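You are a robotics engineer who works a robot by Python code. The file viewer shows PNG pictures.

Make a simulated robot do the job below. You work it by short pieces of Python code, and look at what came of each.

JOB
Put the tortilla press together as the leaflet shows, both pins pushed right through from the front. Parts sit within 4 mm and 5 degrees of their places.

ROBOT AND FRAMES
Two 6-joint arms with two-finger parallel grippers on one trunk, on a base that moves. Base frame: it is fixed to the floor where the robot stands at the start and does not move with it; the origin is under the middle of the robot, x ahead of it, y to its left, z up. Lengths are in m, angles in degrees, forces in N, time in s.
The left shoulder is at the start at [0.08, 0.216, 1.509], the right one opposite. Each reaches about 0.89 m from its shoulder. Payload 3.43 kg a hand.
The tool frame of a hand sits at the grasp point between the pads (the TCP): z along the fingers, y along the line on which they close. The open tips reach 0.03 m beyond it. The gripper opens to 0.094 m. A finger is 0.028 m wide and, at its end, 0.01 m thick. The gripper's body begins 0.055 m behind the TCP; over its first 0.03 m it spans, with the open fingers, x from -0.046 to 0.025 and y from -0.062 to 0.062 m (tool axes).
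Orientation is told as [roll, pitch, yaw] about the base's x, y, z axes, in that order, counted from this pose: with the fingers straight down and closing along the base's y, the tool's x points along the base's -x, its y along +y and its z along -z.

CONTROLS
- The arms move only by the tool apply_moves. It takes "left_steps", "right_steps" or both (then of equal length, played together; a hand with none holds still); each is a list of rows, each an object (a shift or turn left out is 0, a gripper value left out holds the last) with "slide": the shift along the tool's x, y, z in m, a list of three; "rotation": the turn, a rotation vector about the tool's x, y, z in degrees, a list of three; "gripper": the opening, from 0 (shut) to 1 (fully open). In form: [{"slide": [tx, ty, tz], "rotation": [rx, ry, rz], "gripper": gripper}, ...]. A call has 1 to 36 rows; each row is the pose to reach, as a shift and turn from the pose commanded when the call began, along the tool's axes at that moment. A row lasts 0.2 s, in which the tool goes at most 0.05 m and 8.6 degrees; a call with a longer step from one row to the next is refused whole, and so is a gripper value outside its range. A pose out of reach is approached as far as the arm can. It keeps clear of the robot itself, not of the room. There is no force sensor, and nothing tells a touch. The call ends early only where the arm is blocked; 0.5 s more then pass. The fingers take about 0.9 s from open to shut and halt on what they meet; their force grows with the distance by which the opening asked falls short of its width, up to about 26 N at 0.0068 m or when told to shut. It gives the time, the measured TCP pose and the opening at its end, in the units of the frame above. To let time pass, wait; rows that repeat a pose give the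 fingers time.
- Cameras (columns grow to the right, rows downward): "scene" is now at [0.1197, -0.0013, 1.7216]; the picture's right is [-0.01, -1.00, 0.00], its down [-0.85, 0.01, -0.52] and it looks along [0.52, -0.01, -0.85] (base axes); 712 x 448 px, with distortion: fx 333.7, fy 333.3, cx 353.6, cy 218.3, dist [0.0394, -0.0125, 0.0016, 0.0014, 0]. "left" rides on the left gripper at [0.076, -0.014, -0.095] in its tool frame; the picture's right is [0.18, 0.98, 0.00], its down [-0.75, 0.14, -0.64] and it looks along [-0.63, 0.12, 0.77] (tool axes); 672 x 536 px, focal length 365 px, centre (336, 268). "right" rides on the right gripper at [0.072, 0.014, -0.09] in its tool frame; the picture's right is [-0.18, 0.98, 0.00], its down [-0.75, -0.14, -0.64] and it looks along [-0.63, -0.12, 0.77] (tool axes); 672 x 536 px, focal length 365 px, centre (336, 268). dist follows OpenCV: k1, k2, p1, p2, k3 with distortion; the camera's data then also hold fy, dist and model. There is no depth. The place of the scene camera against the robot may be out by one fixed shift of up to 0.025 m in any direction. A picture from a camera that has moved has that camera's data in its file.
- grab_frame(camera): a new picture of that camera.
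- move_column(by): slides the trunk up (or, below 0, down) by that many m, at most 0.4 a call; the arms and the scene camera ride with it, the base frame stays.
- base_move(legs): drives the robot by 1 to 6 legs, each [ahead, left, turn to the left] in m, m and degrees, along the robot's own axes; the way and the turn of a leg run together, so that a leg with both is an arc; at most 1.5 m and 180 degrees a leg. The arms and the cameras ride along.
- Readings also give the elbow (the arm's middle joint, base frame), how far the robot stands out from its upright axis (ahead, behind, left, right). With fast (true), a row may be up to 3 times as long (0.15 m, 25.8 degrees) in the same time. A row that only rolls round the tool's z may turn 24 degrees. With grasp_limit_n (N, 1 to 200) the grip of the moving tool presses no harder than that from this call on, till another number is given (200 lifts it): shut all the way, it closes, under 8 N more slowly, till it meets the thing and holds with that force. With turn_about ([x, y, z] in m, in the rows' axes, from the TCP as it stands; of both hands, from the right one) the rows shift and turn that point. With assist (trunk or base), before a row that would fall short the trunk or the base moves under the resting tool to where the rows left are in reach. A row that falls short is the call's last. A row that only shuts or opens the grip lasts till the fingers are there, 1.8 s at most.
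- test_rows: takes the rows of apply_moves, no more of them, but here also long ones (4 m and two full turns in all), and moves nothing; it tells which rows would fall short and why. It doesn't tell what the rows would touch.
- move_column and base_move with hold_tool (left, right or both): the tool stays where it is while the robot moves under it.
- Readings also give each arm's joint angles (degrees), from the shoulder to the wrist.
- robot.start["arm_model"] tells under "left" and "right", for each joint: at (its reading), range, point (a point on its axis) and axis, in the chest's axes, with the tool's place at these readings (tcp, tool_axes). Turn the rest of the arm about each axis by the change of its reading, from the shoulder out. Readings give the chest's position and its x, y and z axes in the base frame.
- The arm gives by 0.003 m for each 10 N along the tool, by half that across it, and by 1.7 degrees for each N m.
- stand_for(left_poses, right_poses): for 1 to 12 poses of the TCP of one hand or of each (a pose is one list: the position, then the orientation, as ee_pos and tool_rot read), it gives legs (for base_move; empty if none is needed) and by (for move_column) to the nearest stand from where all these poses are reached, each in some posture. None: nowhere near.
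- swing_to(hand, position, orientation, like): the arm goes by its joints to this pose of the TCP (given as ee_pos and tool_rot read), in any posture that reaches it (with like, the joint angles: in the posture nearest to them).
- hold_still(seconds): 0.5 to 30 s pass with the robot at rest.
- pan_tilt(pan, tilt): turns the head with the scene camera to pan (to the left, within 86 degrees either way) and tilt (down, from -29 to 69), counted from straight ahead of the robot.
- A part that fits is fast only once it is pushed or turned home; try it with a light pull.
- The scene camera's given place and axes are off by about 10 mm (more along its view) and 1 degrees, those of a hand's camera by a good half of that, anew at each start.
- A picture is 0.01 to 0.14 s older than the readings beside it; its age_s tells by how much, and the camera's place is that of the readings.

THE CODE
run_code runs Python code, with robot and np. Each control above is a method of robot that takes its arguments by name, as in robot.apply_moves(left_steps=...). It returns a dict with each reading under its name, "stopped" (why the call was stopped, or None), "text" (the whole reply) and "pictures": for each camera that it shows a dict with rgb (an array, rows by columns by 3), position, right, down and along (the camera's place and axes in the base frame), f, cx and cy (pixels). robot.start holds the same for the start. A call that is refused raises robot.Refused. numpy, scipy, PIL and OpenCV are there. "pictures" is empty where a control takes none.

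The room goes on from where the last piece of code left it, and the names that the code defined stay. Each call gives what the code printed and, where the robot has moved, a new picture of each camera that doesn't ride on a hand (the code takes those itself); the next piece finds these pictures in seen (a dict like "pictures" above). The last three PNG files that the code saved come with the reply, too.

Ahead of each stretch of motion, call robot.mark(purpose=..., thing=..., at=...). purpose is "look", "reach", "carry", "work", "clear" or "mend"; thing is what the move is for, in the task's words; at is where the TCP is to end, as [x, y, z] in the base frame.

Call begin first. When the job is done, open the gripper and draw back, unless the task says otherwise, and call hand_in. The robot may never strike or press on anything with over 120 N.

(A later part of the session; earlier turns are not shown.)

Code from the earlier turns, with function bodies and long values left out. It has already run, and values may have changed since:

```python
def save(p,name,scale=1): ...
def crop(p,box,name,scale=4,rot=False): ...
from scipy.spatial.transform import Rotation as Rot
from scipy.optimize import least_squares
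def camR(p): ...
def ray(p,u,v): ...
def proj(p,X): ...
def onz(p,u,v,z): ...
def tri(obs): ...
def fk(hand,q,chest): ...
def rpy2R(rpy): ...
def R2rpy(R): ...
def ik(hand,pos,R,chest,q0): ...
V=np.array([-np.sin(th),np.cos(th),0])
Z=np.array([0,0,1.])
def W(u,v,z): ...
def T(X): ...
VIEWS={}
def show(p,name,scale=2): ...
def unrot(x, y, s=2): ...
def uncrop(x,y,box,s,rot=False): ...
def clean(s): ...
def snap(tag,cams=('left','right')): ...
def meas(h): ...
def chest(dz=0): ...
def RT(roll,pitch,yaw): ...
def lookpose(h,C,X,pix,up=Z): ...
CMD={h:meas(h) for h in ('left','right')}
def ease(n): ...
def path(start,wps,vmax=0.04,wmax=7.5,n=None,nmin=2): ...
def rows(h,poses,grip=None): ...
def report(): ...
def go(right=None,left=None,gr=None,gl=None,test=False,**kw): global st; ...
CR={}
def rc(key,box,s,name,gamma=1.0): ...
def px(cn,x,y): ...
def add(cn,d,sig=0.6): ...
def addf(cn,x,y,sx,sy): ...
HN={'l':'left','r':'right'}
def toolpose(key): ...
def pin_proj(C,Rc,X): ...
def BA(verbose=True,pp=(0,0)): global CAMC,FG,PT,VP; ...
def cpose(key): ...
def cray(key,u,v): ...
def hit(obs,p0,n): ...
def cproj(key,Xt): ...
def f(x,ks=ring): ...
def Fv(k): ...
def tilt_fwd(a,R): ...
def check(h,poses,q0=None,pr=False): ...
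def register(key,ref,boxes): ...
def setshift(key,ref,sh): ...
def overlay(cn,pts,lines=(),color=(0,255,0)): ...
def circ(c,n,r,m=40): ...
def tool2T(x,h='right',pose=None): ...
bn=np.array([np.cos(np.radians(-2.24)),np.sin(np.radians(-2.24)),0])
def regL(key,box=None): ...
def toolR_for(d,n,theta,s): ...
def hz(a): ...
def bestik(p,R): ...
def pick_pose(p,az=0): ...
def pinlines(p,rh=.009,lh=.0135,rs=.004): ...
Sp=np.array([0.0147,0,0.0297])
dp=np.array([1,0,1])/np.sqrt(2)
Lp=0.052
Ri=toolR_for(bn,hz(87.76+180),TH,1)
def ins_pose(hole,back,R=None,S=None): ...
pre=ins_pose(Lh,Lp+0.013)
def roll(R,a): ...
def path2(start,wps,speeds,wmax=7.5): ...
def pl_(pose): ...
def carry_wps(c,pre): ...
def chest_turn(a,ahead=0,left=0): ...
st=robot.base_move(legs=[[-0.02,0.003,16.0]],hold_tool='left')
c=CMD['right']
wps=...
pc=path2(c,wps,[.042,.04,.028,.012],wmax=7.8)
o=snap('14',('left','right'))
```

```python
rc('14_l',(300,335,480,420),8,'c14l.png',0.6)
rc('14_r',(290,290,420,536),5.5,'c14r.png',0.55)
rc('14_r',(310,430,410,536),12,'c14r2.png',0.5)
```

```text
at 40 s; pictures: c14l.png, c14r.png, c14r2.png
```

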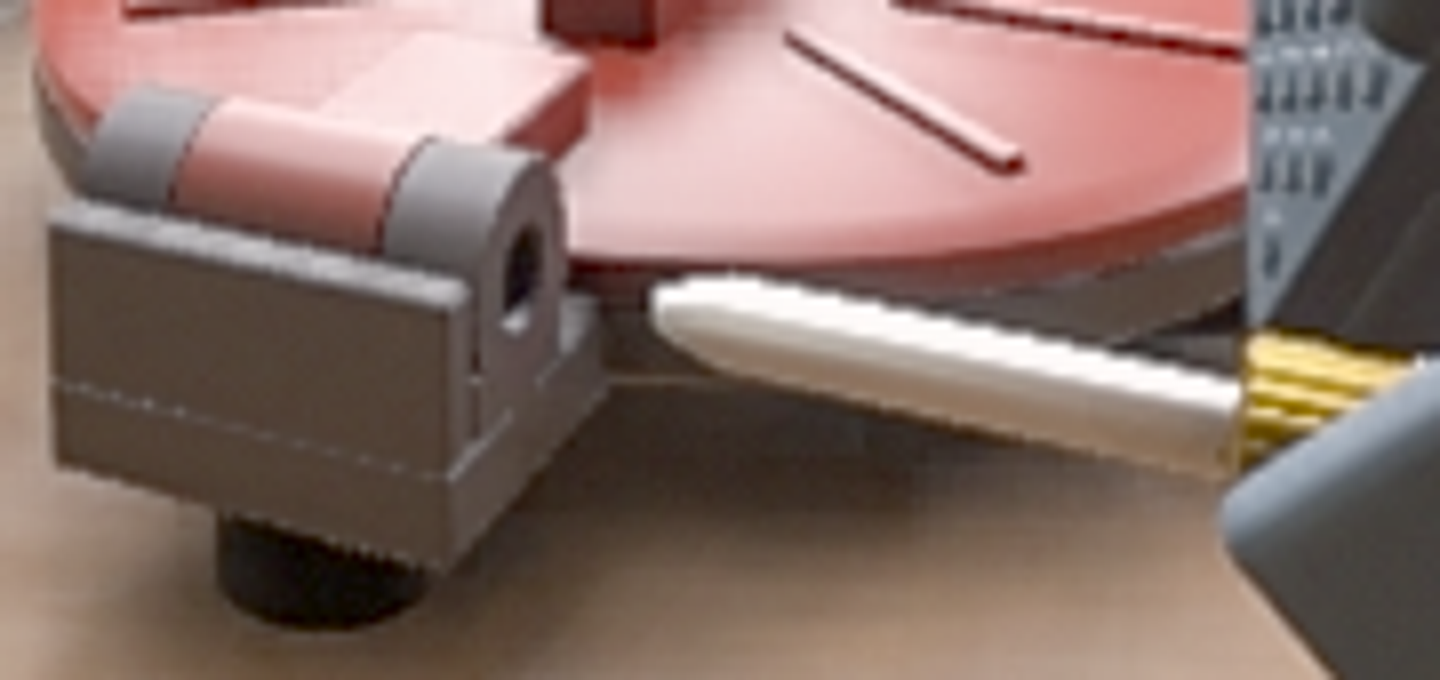

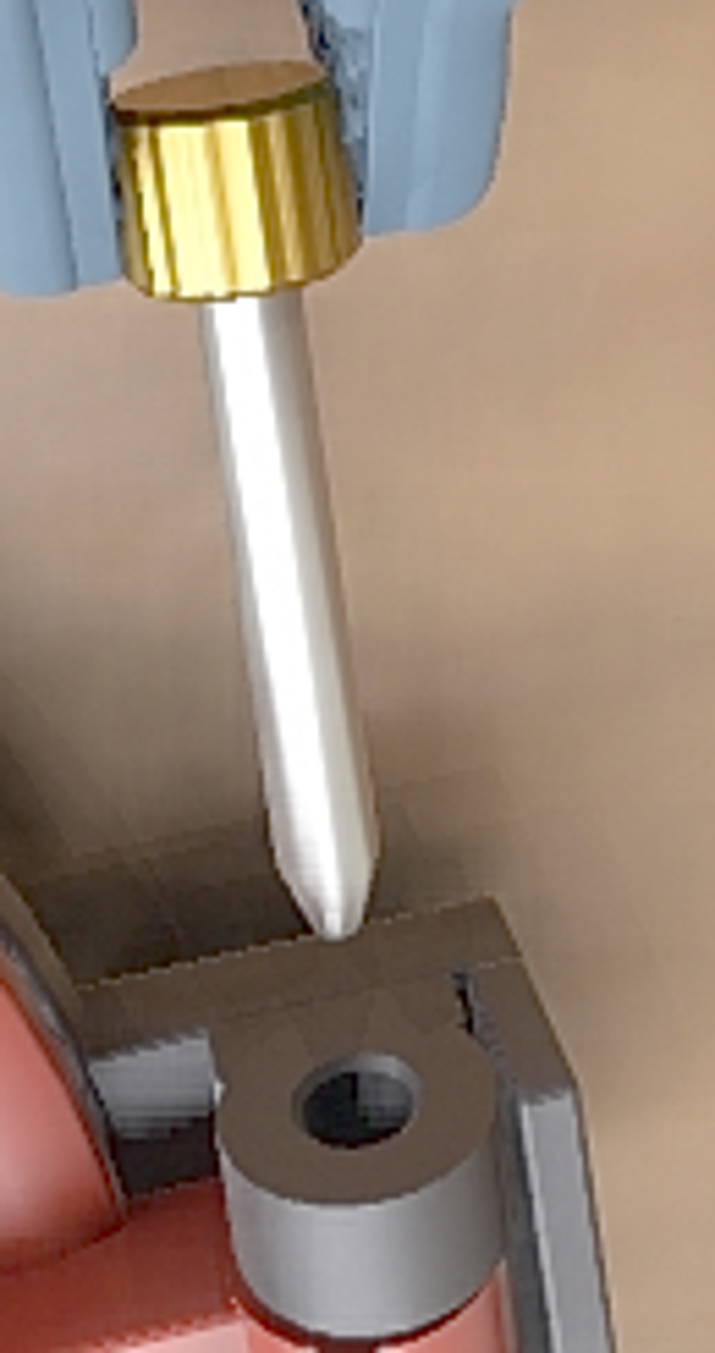

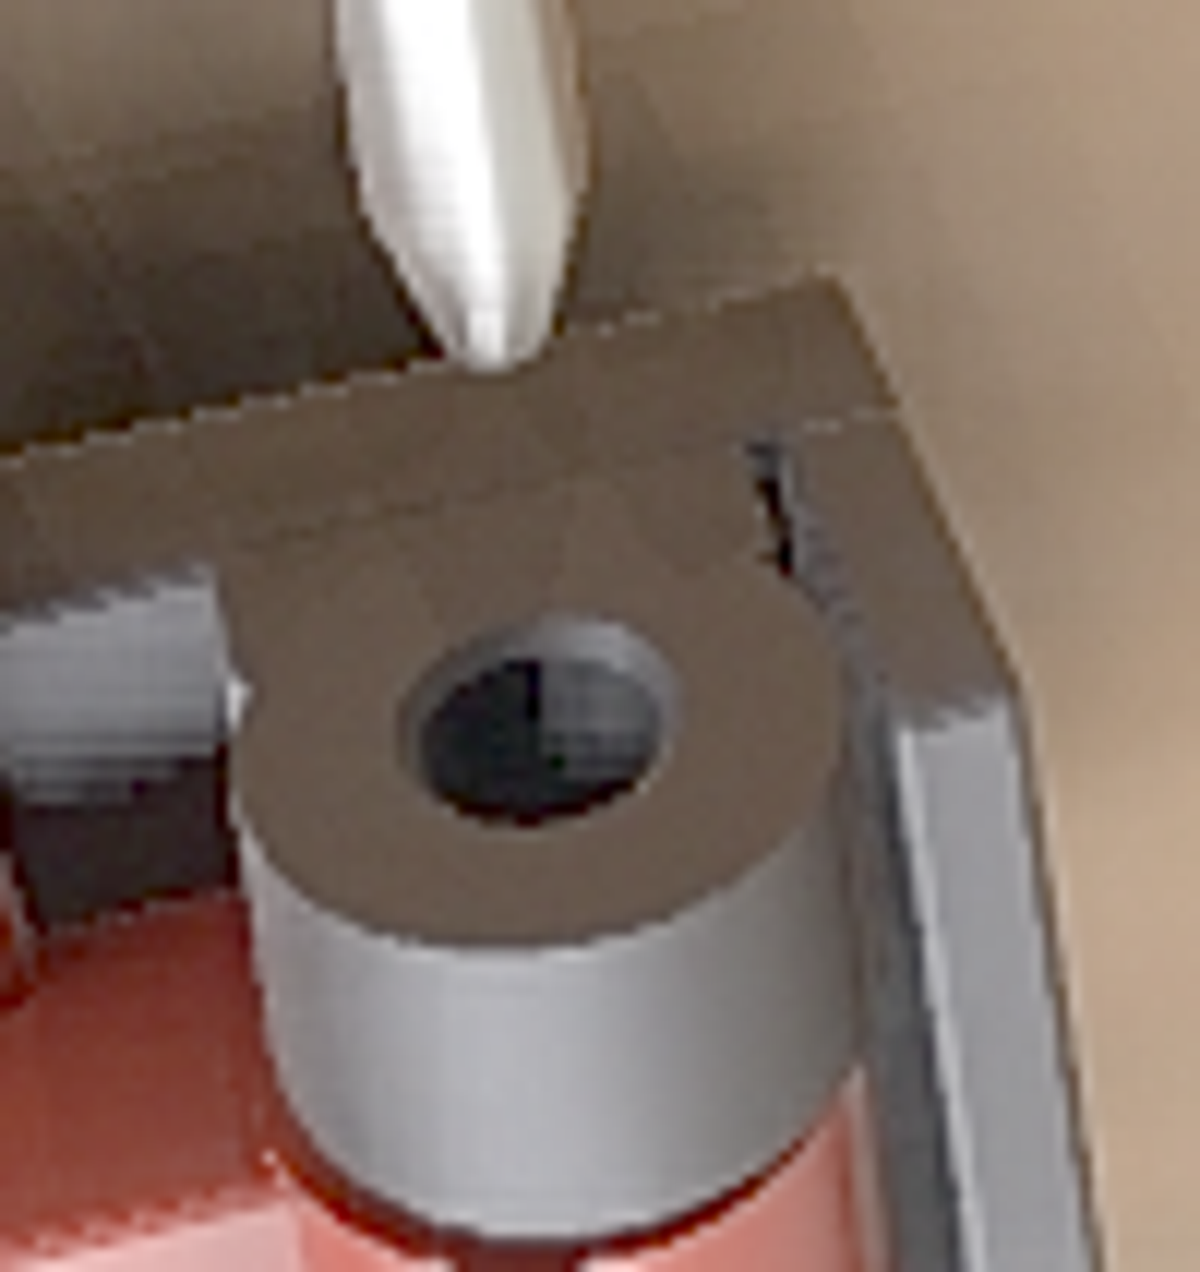

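```python
CR['c14a']=('14_l',(295,260,495,425),7,True)
add('c14l',dict(Lh=(520,278),LwTf=(453,308),LwBf=(449,572),LwTb=(50,224),tip14=(655,307)),0.5)
add('c14a',dict(RpTb=(712,232),RpTf=(912,255),Rh=(931,172),lfBR=(607,190)))
add('c14r2',dict(Lh=(540,722),LwTf=(1018,697),LwBf=(827,270),tip14=(497,350)),0.5)
BA(False,pp=(0.5,0.5))
for k in ('Lh','Lhb','LwTf','LwTb','tip14','Rh','Rhb'): print(k,PT[k])
def axis_from(pairs):
    Ns=[];ds=[]
    for a,b in pairs:
        o,d1=cray(*a);_,d2=cray(*b);n=np.cross(d1,d2);n/=np.linalg.norm(n);Ns.append(n);ds.append(n@o)
    d=np.cross(*Ns);d/=np.linalg.norm(d);d*=np.sign(d[0])
    return d,(lambda u:np.linalg.solve(np.array(Ns+[[1,0,0]]),ds+[u]))
d,at=axis_from([(px('c14l',735,323),px('c14l',1235,431)),(px('c14r',325,851),px('c14r',252,300))])
print('pin dir',d,'yaw',np.degrees(np.arctan2(d[1],d[0])),'pitch',np.degrees(np.arcsin(d[2])),'at hole',at(PT['Lh'][0])-PT['Lh'],at(0.623))
p,R=VP['14_r'];print('true tcp',T(p),'cmd',T(CMD['right'][0]),'tip in tool',R.T@(W(*PT['tip14'])-p),'pred',Sp+dp*Lp)
```

```text
cost 66.942459782438 rms 0.4862765028833914 0.5722142187592796
left [-0.3588 -0.4255 -7.4174  0.0821  0.548  -0.2533] [0.5312 0.2923 0.7208 0.0777 0.1303 0.1125] 
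right [ 13.6104  -0.2234 -12.0367  -0.4989  -0.2761   0.327 ] [0.5206 0.2924 0.7262 0.0769 0.1169 0.1132] 
fing [ -0.6782   0.8404   0.4079   4.175    1.5391   3.2386 -13.7643 -13.7411]
worst [('ribWf', '1_r', array([-2.4,  0.8])), ('lugWf', '0_r', array([ 0.3, -2.1])), ('ribWf', '0_r', array([ 0.1, -1.7])), ('LwBf', '0_l', array([-1.5, -0.1])), ('SEi', '0_r', array([-1. ,  1.5])), ('RpTb', '0_l', array([0.2, 1.4]))]
[[0.4, 0.4], [0.6, -0.1], [0.3, 1.5], [0.4, 0.3], [0.6, -0.2], [-0.4, -0.8], [-0.1, 0.4], [0.7, -0.9], [1.1, -1.1], [-0.6, 1.4], [-0.3, -0.3], [0.2, 0.3], [-0.5, -0.2], [0.0, 0.0], [-0.2, 0.2], [-0.2, 0.1], [0.5, -0.2], [-0.4, 0.1]]
Lh [0.687  0.2212 0.8354]
Lhb [0.7196 0.2195 0.8357]
LwTf [0.6874 0.2375 0.8394]
LwTb [0.7293 0.2363 0.8388]
tip14 [0.6731 0.2222 0.8353]
Rh [0.6829 0.0218 0.8626]
Rhb [0.7099 0.0209 0.8616]
pin dir [ 0.9988 -0.0491 -0.0017] yaw -2.814628160672579 pitch -0.09697654512842845 at hole [0.     0.0001 0.0001] [0.623  0.2245 0.8356]
true tcp [0.5891 0.2256 0.8461] cmd [0.5907 0.2248 0.8461] tip in tool [0.0517 0.0004 0.0671] pred [0.0515 0.     0.0665]
at 40 s; pictures: none, as the robot has not moved
```

```python
din=W(*hz(-2.5))
c0=CMD['right']
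robot.mark(purpose='work',thing='first pin',at=list(c0[0]+din*0.068))
go(path(c0,[(c0[0]+din*0.04-V*0.0003,c0[1])],vmax=0.006))
o=snap('15',('left','right'))
rc('15_l',(295,300,495,425),7,'a.png',0.6)
rc('15_r',(250,270,450,536),5,'b.png',0.6)
print(register('15_l','14_l',[(305,362,365,418),(222,345,262,385),(392,272,436,310)]))
```

```text
left uvz [0.6462 0.3492 0.9296] rpy [ 10.2 -40.3 -79. ] open 0.094 err mm [-0.5  0.   0.2] deg [0. 0. 0.] [9.3, 16.9, 0.0, 92.6, 42.8, -103.4, -87.5]
right uvz [0.6316 0.2235 0.8462] rpy [ -0.2  44.8 177.7] open 0.0168 err mm [0.9 0.7 0.1] deg [0.15 0.19 0.08] [-46.4, 8.9, 0.0, 86.9, -40.7, -76.4, -112.8]
t 42.1 stopped None chest [0.138, 0.0893, 1.3495]
[[-0.1627  0.101   0.9891]
 [-0.1399  0.0174  0.9979]
 [-0.207   0.0504  0.9972]]
at 42 s; pictures: scene, a.png, b.png
```

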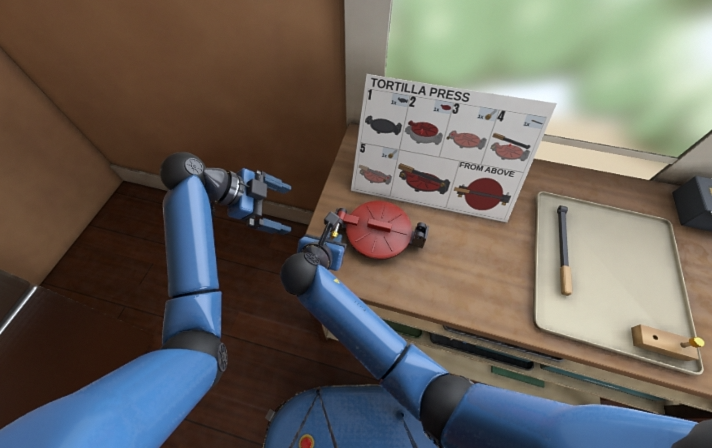

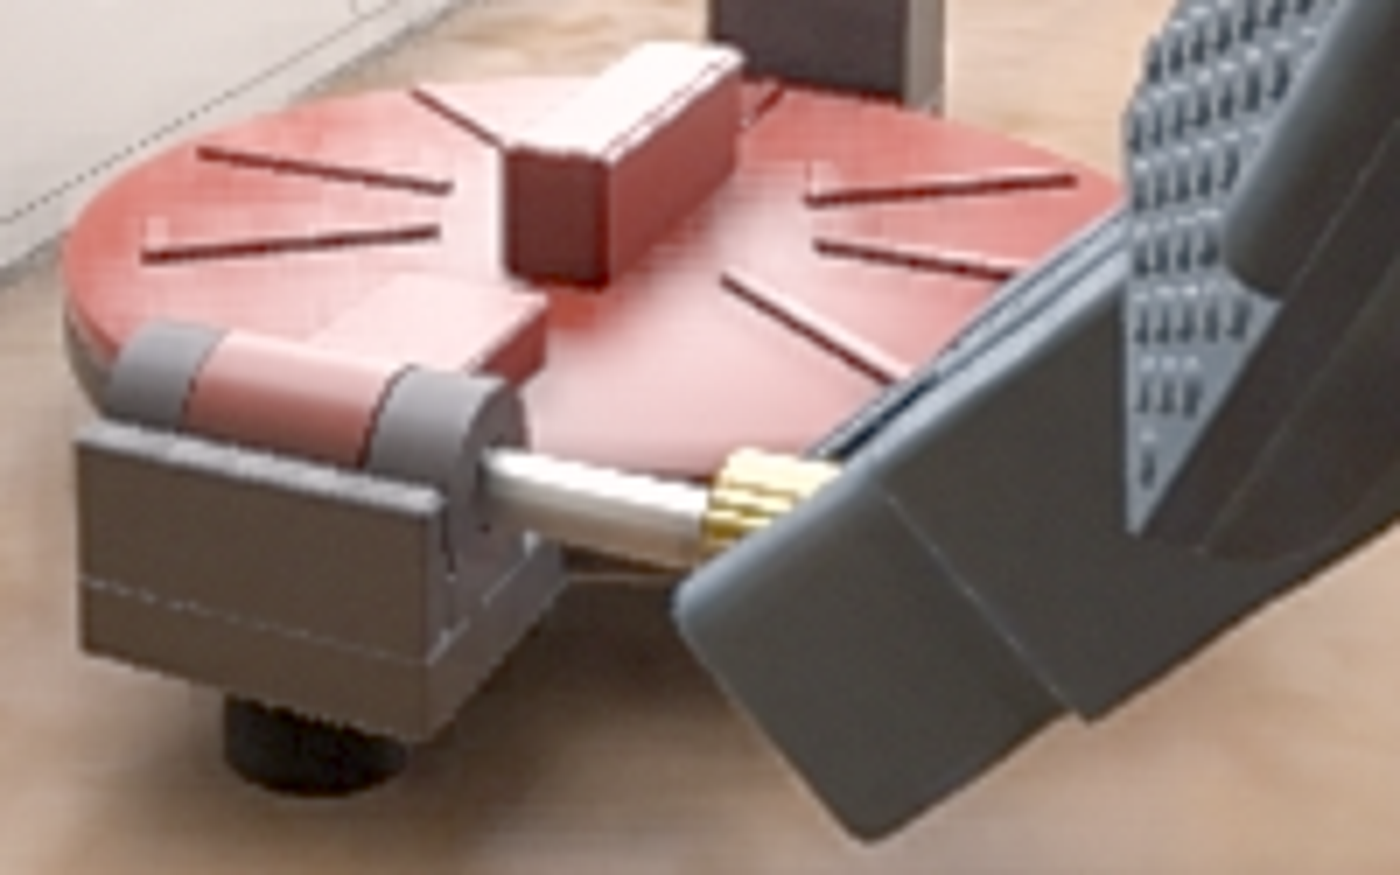

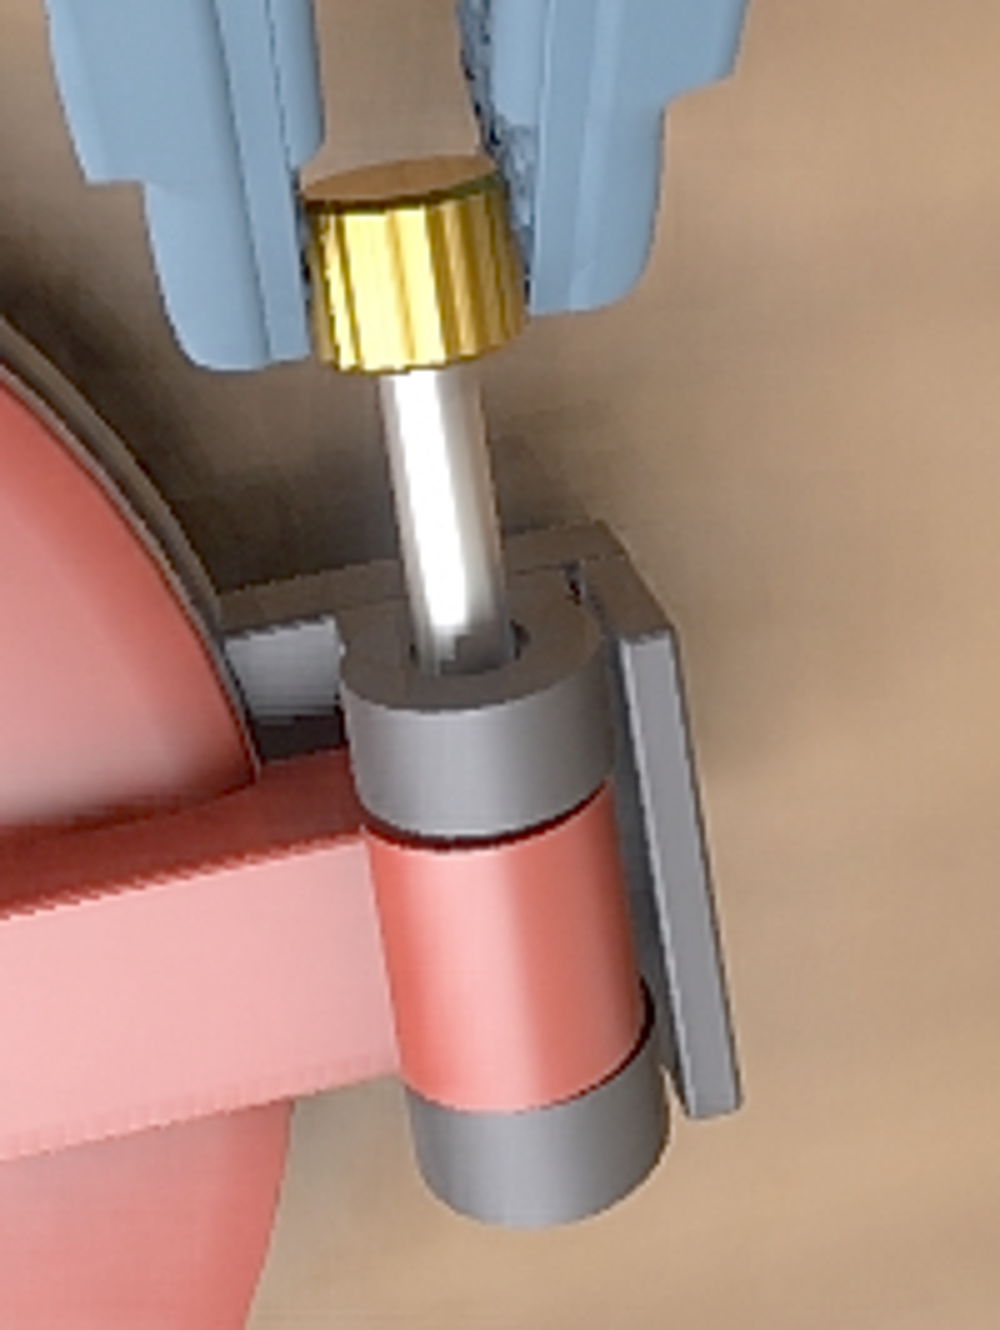

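```python
c1=CMD['right']
go(path(c1,[(c1[0]+din*0.0255,c1[1])],vmax=0.005))
o=snap('16',('left','right'))
rc('16_l',(280,300,480,425),7,'a.png',0.6)
rc('16_r',(250,270,450,536),5,'b.png',0.6)
print(register('16_l','14_l',[(305,362,350,418),(222,345,262,385),(392,272,436,310)]))
```

```text
left uvz [0.6463 0.349  0.9296] rpy [ 10.2 -40.3 -79. ] open 0.094 err mm [-0.4 -0.1  0.2] deg [0. 0. 0.] [9.3, 16.9, 0.0, 92.6, 42.8, -103.4, -87.5]
right uvz [0.6562 0.2217 0.8478] rpy [  0.   44.7 177.8] open 0.0168 err mm [0.1 0.1 1.7] deg [0.01 0.3  0.04] [-43.3, 10.9, 0.0, 84.4, -39.8, -74.1, -114.9]
t 43.6 stopped None chest [0.1381, 0.0893, 1.3495]
[[-0.0785  0.2253  0.9955]
 [-0.1507  0.1255  0.9977]
 [-0.5942 -0.0965  0.7989]]
at 44 s; pictures: scene, a.png, b.png
```

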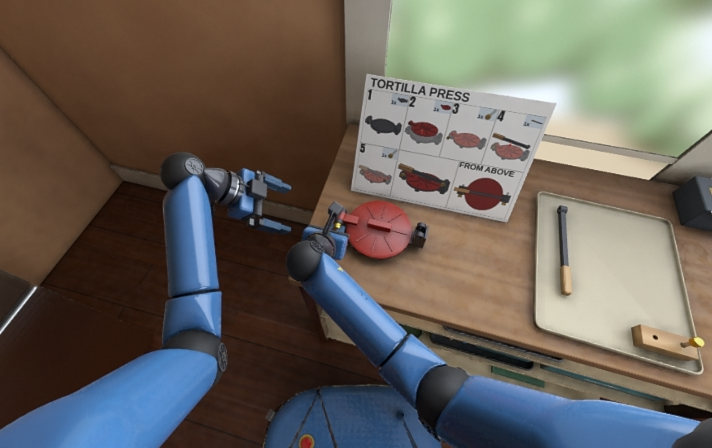

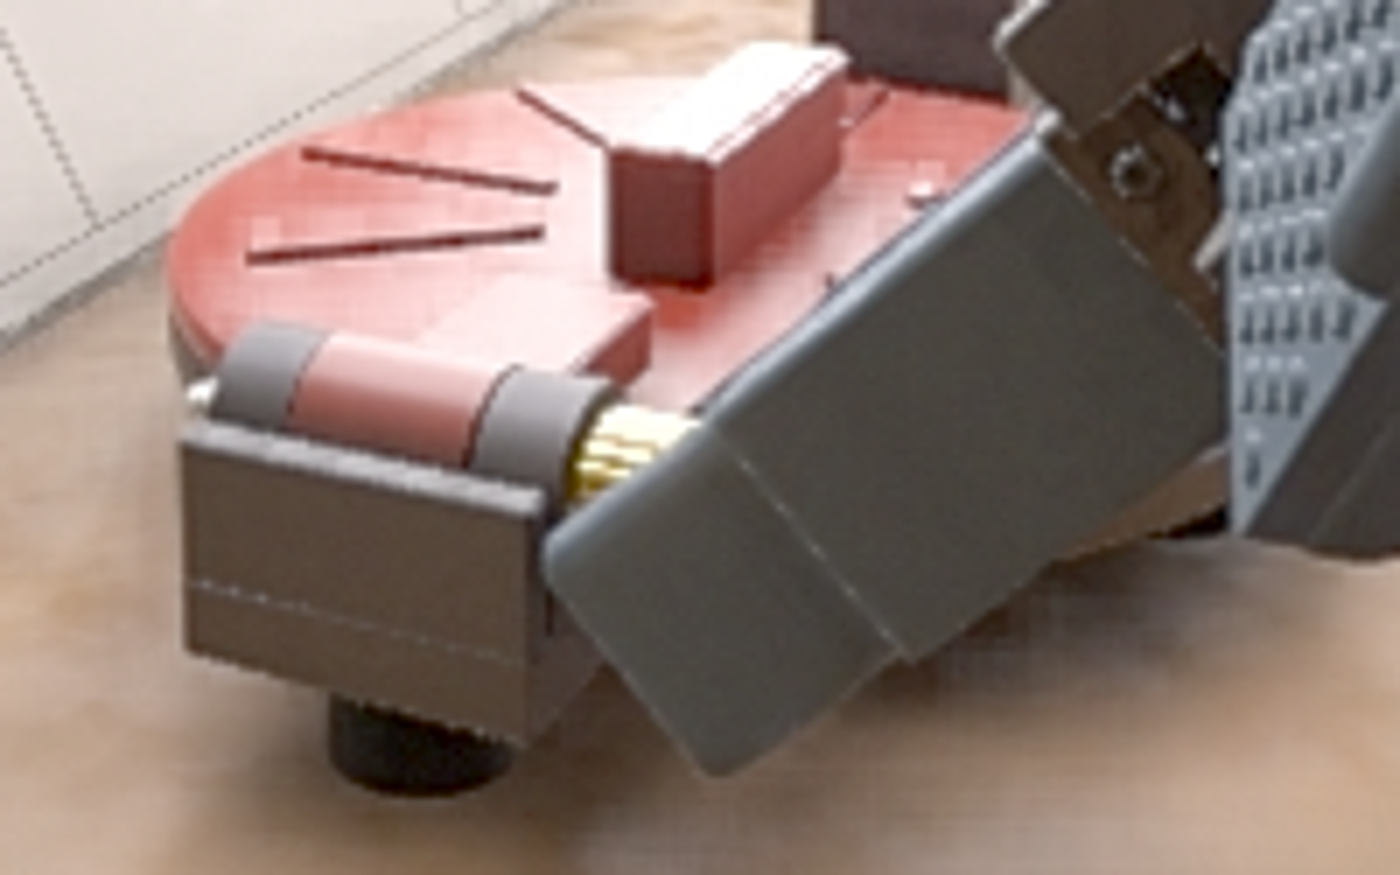

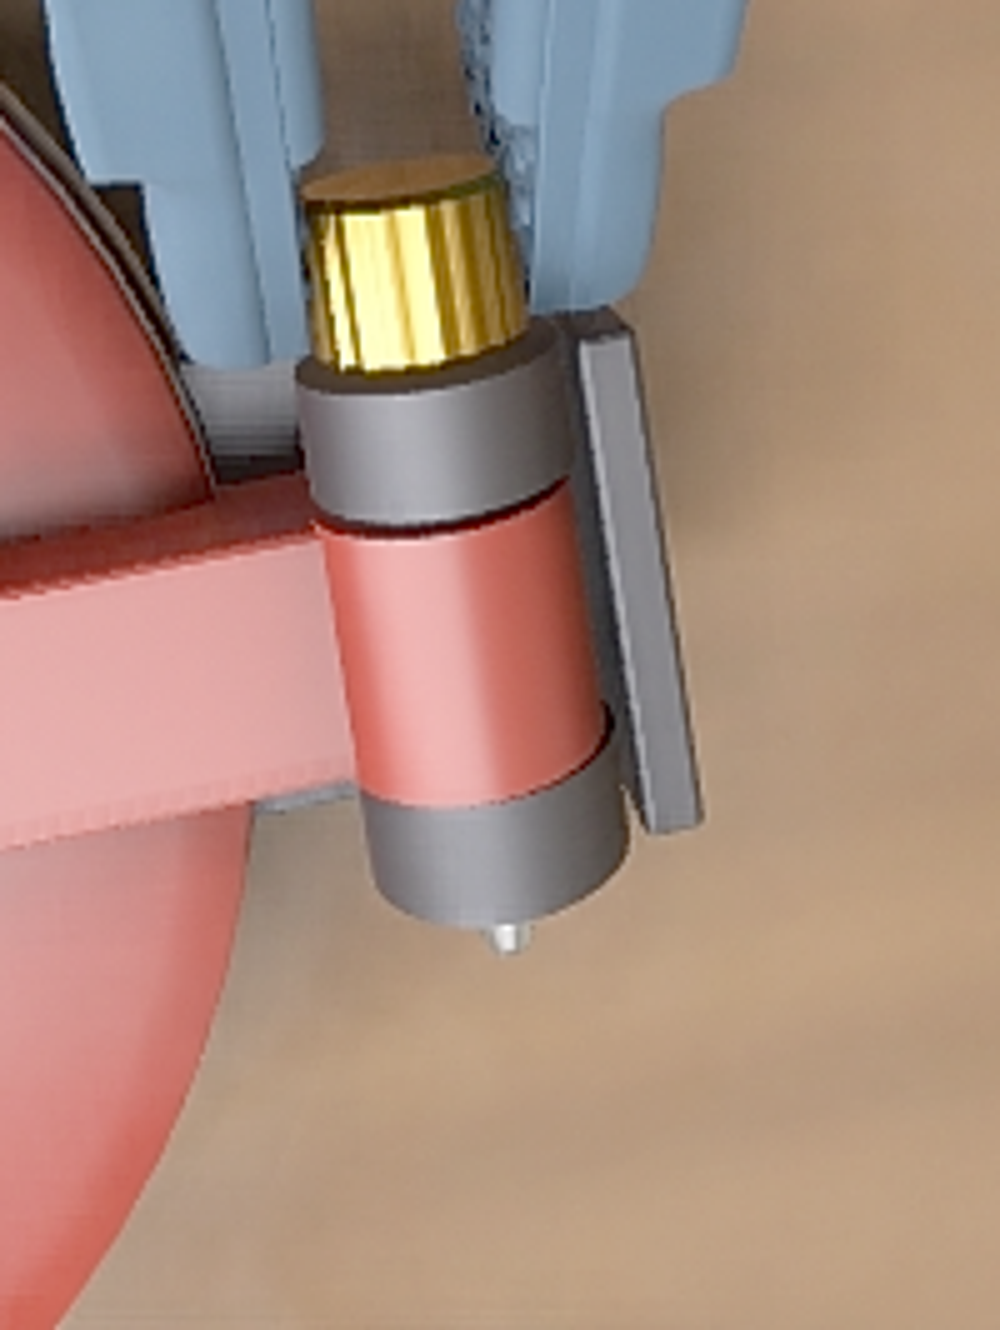

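```python
rc('16_r',(300,295,400,470),8,'c16r.png',0.55)
def pnp(key,obs,prior=(0.7,0.15)):
    p,R=toolpose(key);h=HN[key[-1]]
    def f(x):
        pp=p+x[:3]*1e-3;RR_=Rot.from_rotvec(np.radians(x[3:])).as_matrix()@R
        r=[(pin_proj(pp+RR_@CAMC[h][0],RR_@CAMC[h][1],W(*X))[0]-[o[1]+.5,o[2]+.5])/.5 for X,o in obs]
        return np.r_[np.ravel(r),x[:3]/prior[0],x[3:]/prior[1]]
    s=least_squares(f,np.zeros(6)); x=s.x
    VP[key]=(p+x[:3]*1e-3,Rot.from_rotvec(np.radians(x[3:])).as_matrix()@R); print('pnp',x.round(2),s.fun[:-6].round(1))
pnp('16_r',[(PT['LwTf'],px('b',636,333)),(PT['LwTb'],px('b',704,822))])
p,R=VP['16_r']; tip_t=np.array([0.0517,0.0002,0.0671])
tip=T(p+R@tip_t);print('tcp',T(p),'tip',tip,'tip past front face',(tip-PT['Lh'])@bn)
o,d=cray(*px('b',508,947)); print('tip seen',o+d*(0.8355-o[2])/d[2])
Lh=PT['Lh']
overlay('c16r',[],[circ(Lh,bn,.011),circ(Lh,bn,.009),circ(Lh-bn*.0132,bn,.008),circ(Lh+bn*.0425,bn,.011),circ(Lh+bn*.052,bn,.0015)])
```

```text
pnp [-2.06 -0.26 -1.12 -0.03  0.07  0.05] [ 0.1  0.1 -0.   0.8]
tcp [0.6542 0.222  0.8467] tip [0.7381 0.2186 0.8352] tip past front face 0.05114505337387579
tip seen [0.738  0.2185 0.8355]
at 44 s; pictures: c16r.png
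```

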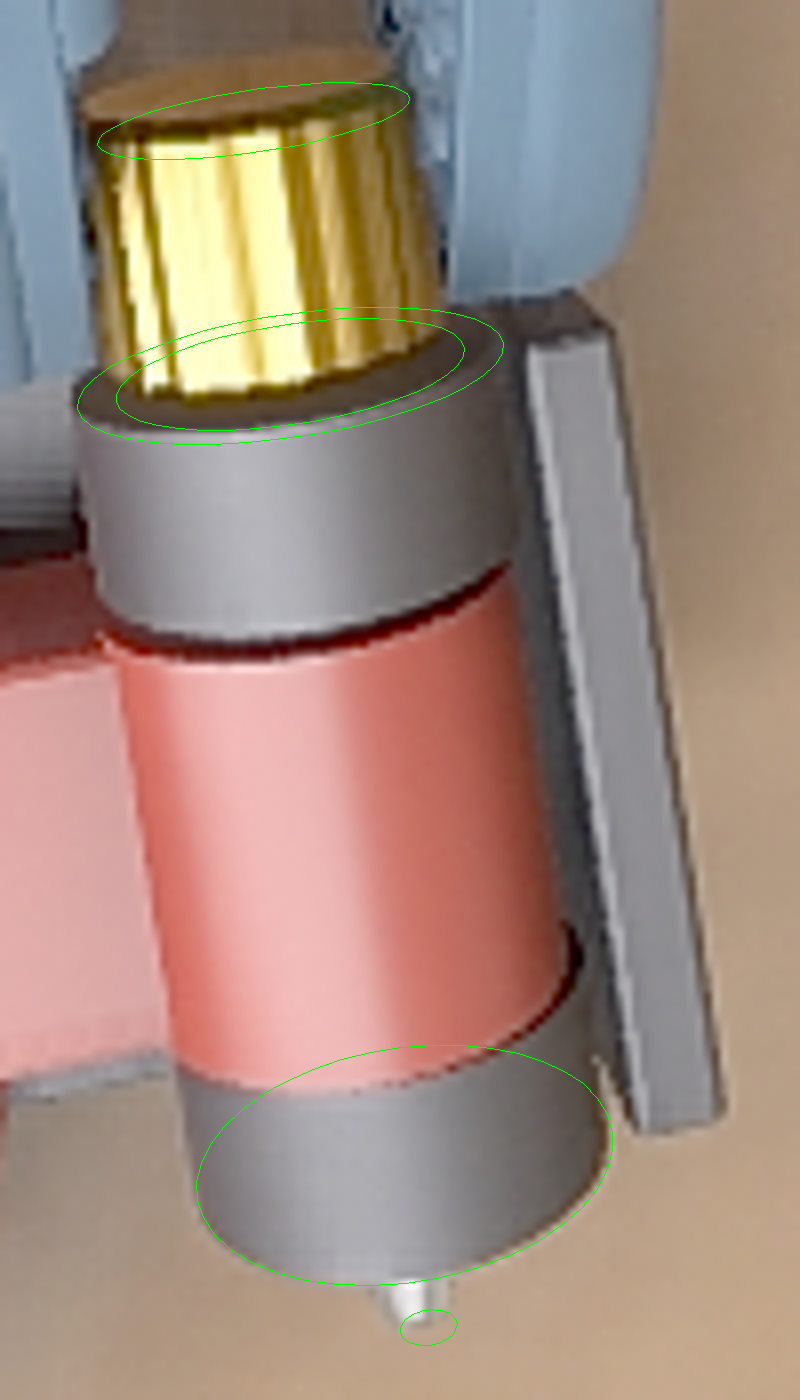

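```python
c1=CMD['right']
go([(c1[0]+din*0.001-Z*0.0003,c1[1]),(c1[0]+din*0.002-Z*0.0005,c1[1])])
o=snap('17',('left','right'))
rc('17_l',(280,300,480,425),7,'a.png',0.6)
rc('17_r',(300,295,400,470),8,'c17r.png',0.55)
print(register('17_l','14_l',[(305,362,350,418),(222,345,262,385),(392,272,420,305)]))
```

```text
left uvz [0.6476 0.349  0.9305] rpy [ 10.3 -40.3 -78.9] open 0.094 err mm [ 0.9 -0.1  1.1] deg [ 0.01 -0.07  0.16] [9.3, 16.9, 0.0, 92.6, 42.8, -103.4, -87.5]
right uvz [0.6568 0.2217 0.8479] rpy [  0.1  44.7 177.8] open 0.0168 err mm [-1.4  0.2  2.3] deg [-0.06  0.3  -0.03] [-43.2, 11.0, 0.0, 84.2, -39.8, -74.0, -115.0]
t 44.2 stopped None chest [0.1376, 0.0889, 1.3495]
[[-0.3604  0.4666  0.9949]
 [-0.3221  0.3927  0.997 ]
 [-0.4841  0.1878  0.9906]]
at 44 s; pictures: scene, a.png, c17r.png
```

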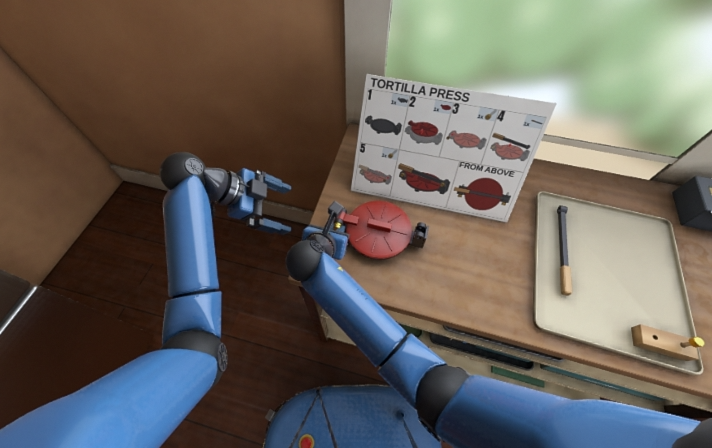

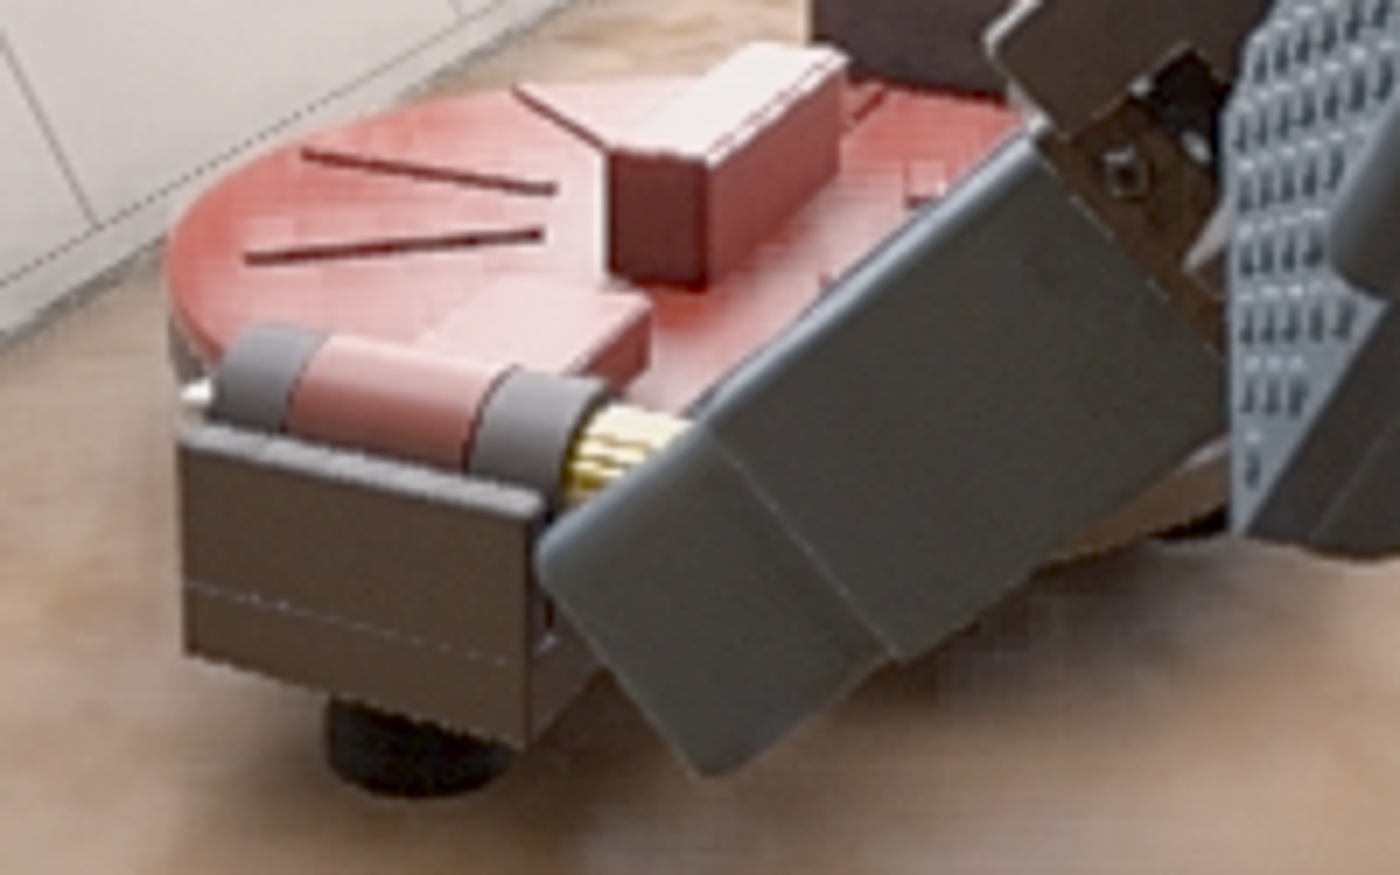

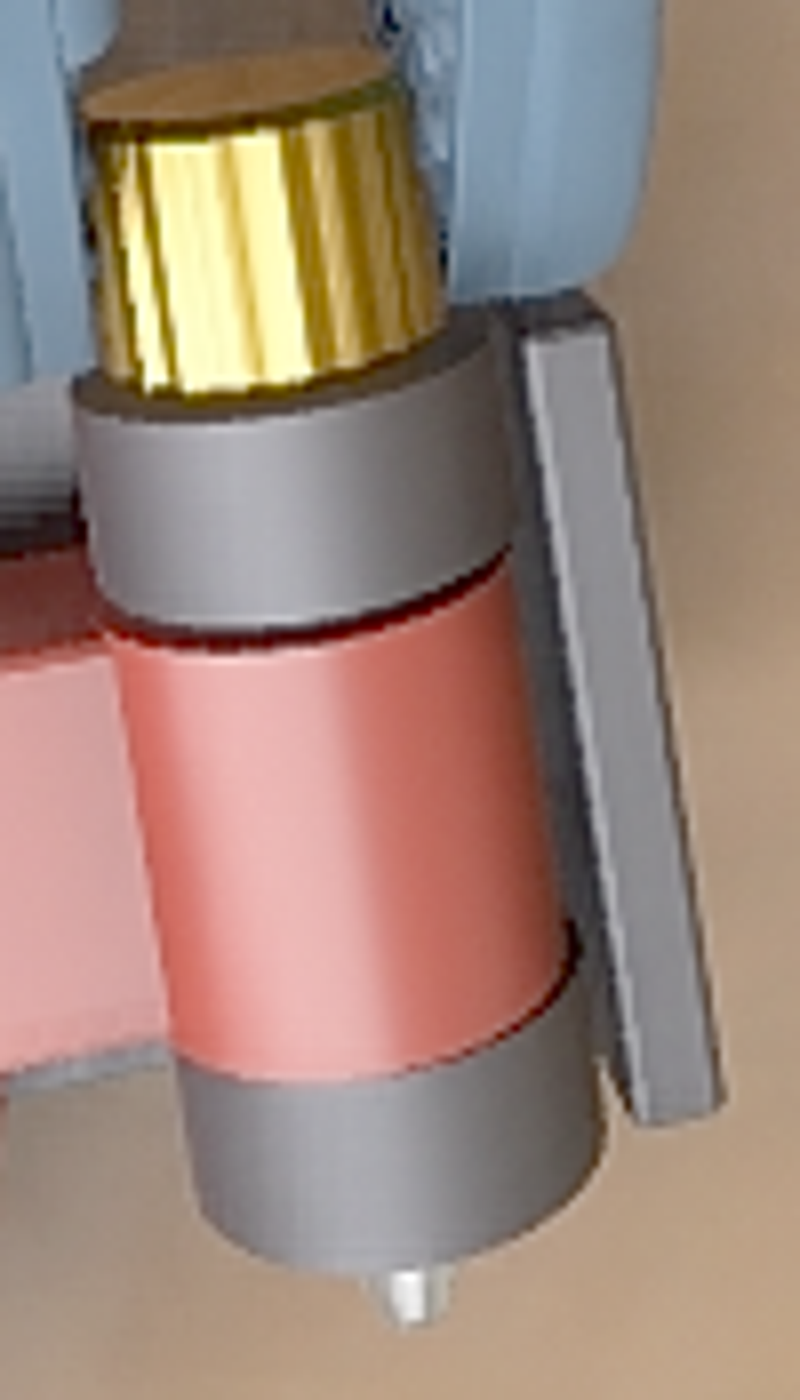

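```python
rc('13_r',(280,350,400,536),7,'c13.png',0.7)
def ctri(obs):
    A=np.zeros((3,3));b=np.zeros(3)
    for ob in obs:
        o,r=cray(*ob);M=np.eye(3)-np.outer(r,r);A+=M;b+=M@o
    X=np.linalg.solve(A,b); return X,[np.round(cproj(ob[0],X)[0]-ob[1:],1) for ob in obs]
print('hole L',ctri([px('c1r',85,108),px('c2l2',168,243)]))
print('bar top R at handle',ctri([px('c1r',392,750),px('c9l',678,565),px(Fv('13_r'),672,997)]))
print('bar top L at handle',ctri([px('c1r',345,757),px('c9l',603,547),px(Fv('13_r'),634,995)]))
print('bar top R at eye',ctri([px('c1r',148,128),px('c9l',1105,152)]))
print('hole R',ctri([px('c9l',1141,163),px('F13_r',755,750)]))
print('handle end top',ctri([px('c1r',520,1160),px('c9l',215,888)]))
```

```text
hole L (array([ 0.8814, -0.3237,  0.8166]), [array([-0.3, -1. ]), array([0.4, 0.3])])
bar top R at handle (array([ 0.7182, -0.3333,  0.82  ]), [array([-0.6,  2. ]), array([1.6, 0.7]), array([-0.1, -4.6])])
bar top L at handle (array([ 0.7189, -0.3241,  0.8214]), [array([-1.5,  2.7]), array([ 3.5, -1.5]), array([-0.9, -1.8])])
bar top R at eye (array([ 0.872 , -0.3372,  0.8192]), [array([-0.2,  0.2]), array([ 0.2, -0.2])])
hole R (array([ 0.8879, -0.3384,  0.8134]), [array([-0.3,  0.3]), array([ 0.4, -0.5])])
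handle end top (array([ 0.6504, -0.3247,  0.8223]), [array([-0.8,  1.5]), array([ 2. , -1.4])])
at 44 s; pictures: c13.png
```

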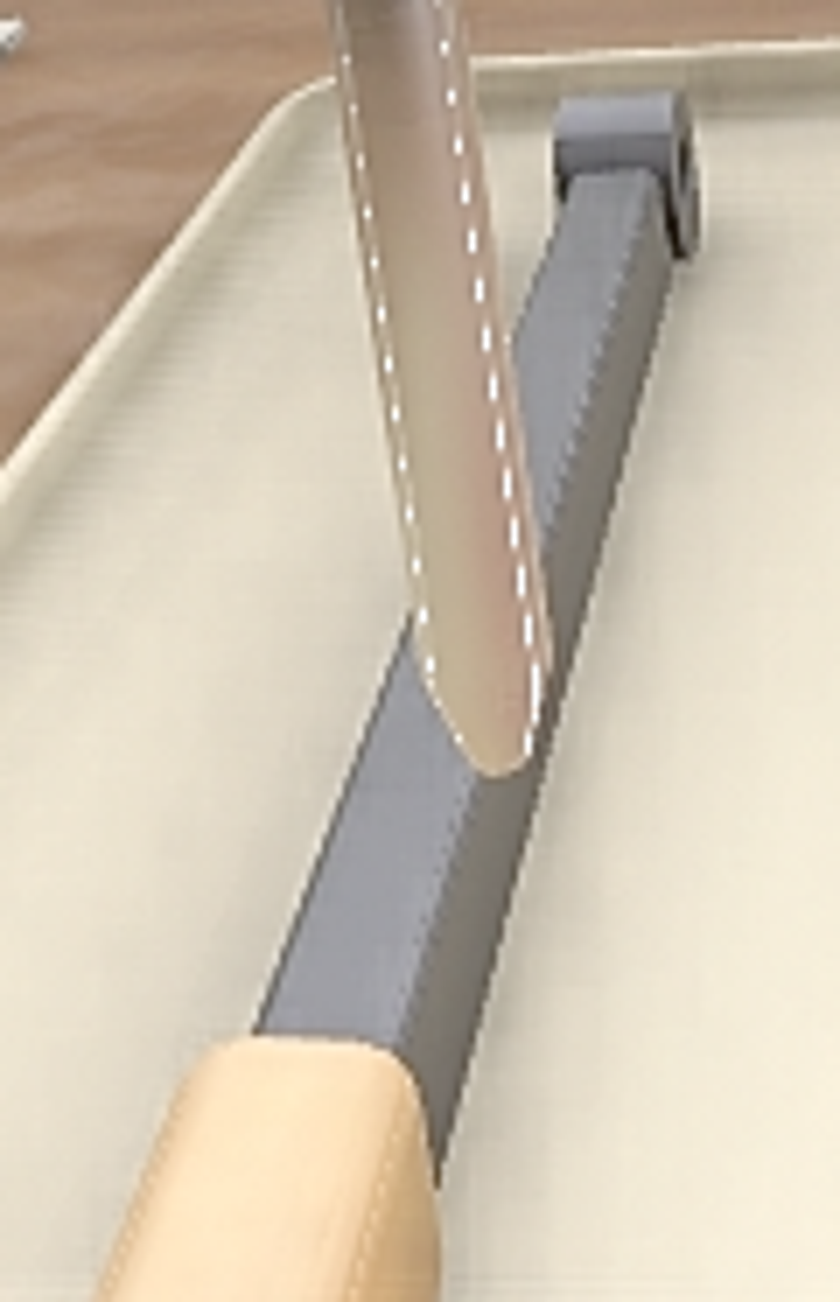

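```python
lev_eye=np.array([0.883,-0.3312]); lev_yaw=-1.0
g=lev_eye-0.078*hz(lev_yaw)[:2]
c=CMD['right']; zt_=c[1][:,2]
wps=[(c[0]-zt_*0.03,c[1]),(W(0.625,0.19,0.905),roll(RT(0,-42,0),-172)),(W(0.665,0.03,0.935),roll(RT(0,-30,0),-120)),(W(0.75,-0.2,0.925),roll(RT(0,-11,0),-42)),(W(g[0],g[1],0.89),RT(0,0,lev_yaw))]
pc=path2(c,wps,[.012,.03,.042,.042,.035],wmax=7.8); print(len(pc))
Q=check('right',pc)
r=go(pc,test=True)
if 'every row' in r['text']:
    robot.mark(purpose='clear',thing='first pin',at=list(c[0]-zt_*0.03))
    go([c],gr=0.0222/0.094)
    o=snap('18',('right',)); rc('18_r',(300,295,400,470),8,'a.png',0.55)
```

```text
27
worst 0.0 min [ -45.   -2.    0.   68.  -40. -108. -117.] max [ 36.  34.   0. 122.   2. -74. -20.] max step [5. 4. 0. 9. 4. 4. 6.]
every row is in reach
left uvz [0.6464 0.3501 0.93  ] rpy [ 10.2 -40.4 -78.9] open 0.094 err mm [-0.3  1.   0.6] deg [-0.1  -0.02  0.1 ] [9.3, 16.9, 0.0, 92.6, 42.8, -103.4, -87.5]
right uvz [0.6563 0.2231 0.8464] rpy [  0.   44.7 177.9] open 0.0229 err mm [-1.8  1.6  0.8] deg [0.01 0.3  0.14] [-43.2, 11.1, 0.0, 84.1, -39.7, -73.8, -115.0]
t 45.1 stopped None chest [0.1387, 0.0898, 1.3505]
at 45 s; pictures: scene, a.png
```

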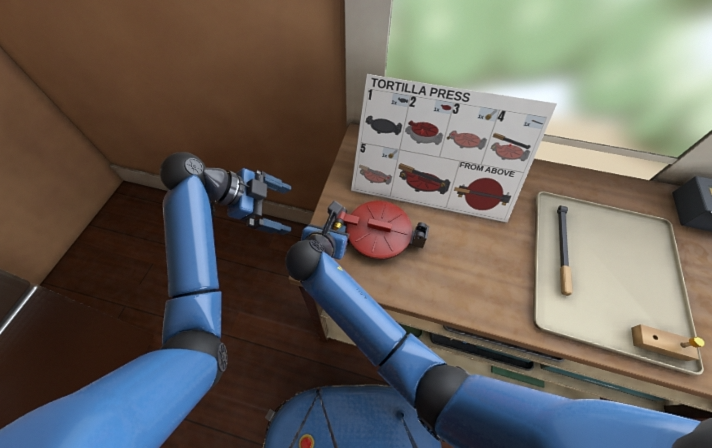

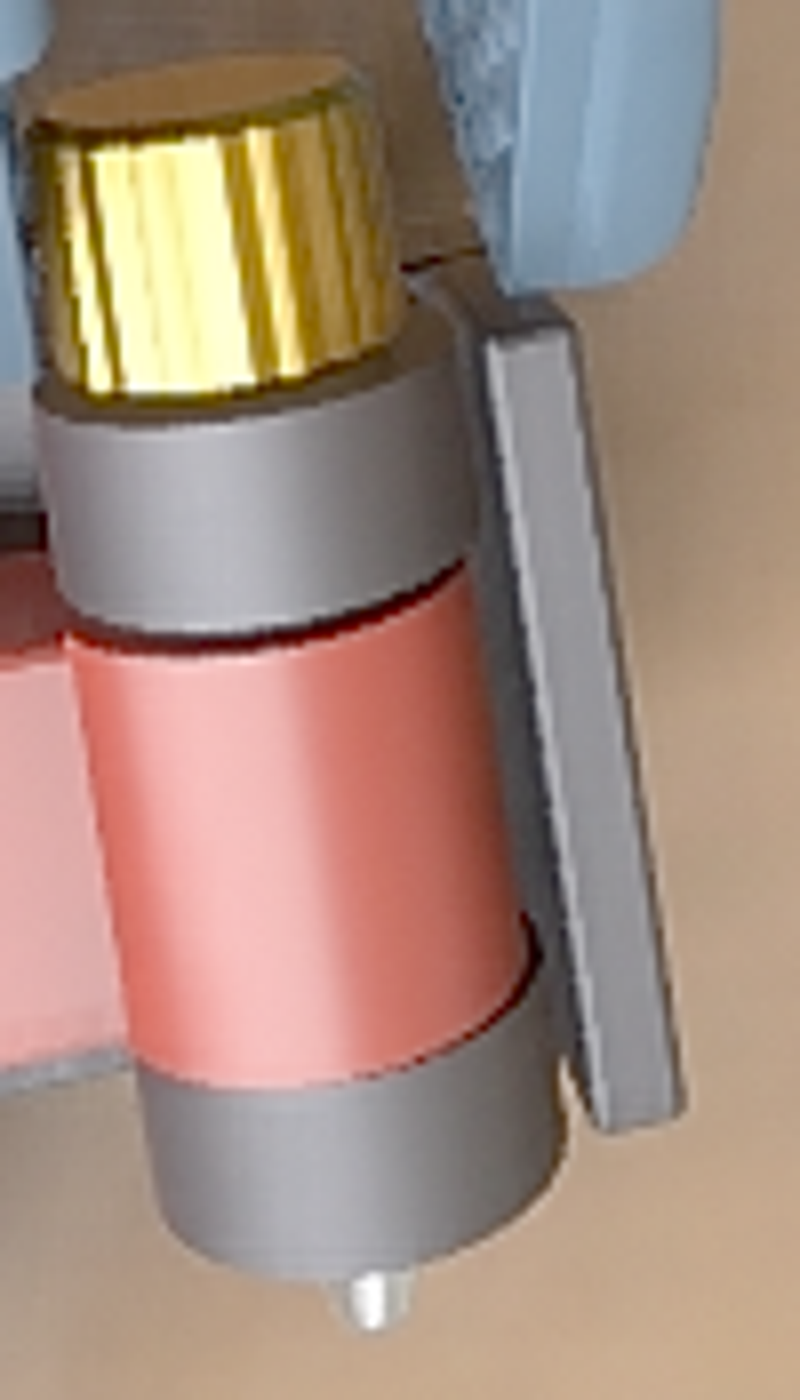

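```python
n=len(pc); gl_=[0.0222/0.094]*3+list(np.linspace(0.27,0.42,6))+[0.42]*(n-9)
robot.mark(purpose='reach',thing='lever of the tortilla press',at=list(W(g[0],g[1],0.8375)))
go(pc,gr=gl_)
o=snap('19',('left','right'))
rc('19_l',(280,260,480,425),7,'a.png',0.6)
show(o['right'],'r.png')
print(register('19_l','14_l',[(305,362,350,418),(222,345,262,385),(392,272,436,310)]))
```

```text
left uvz [0.6475 0.3491 0.9287] rpy [ 10.3 -40.3 -78.9] open 0.094 err mm [ 0.8 -0.  -0.7] deg [ 0.01 -0.07  0.16] [9.3, 16.9, 0.0, 92.6, 42.8, -103.4, -87.5]
right uvz [ 0.8063 -0.33    0.8896] rpy [ 0.   0.3 -1.1] open 0.0395 err mm [ 1.2 -0.2 -0.4] deg [ 0.01  0.3  -0.1 ] [36.3, 33.2, 0.0, 68.7, -0.1, -102.1, -19.5]
t 50.9 stopped None chest [0.1399, 0.0879, 1.3488]
[[ 0.2092  0.132   0.9962]
 [-0.0409 -0.1468  0.9945]
 [ 0.0384 -0.0447  0.9915]]
at 51 s; pictures: scene, a.png, r.png
```

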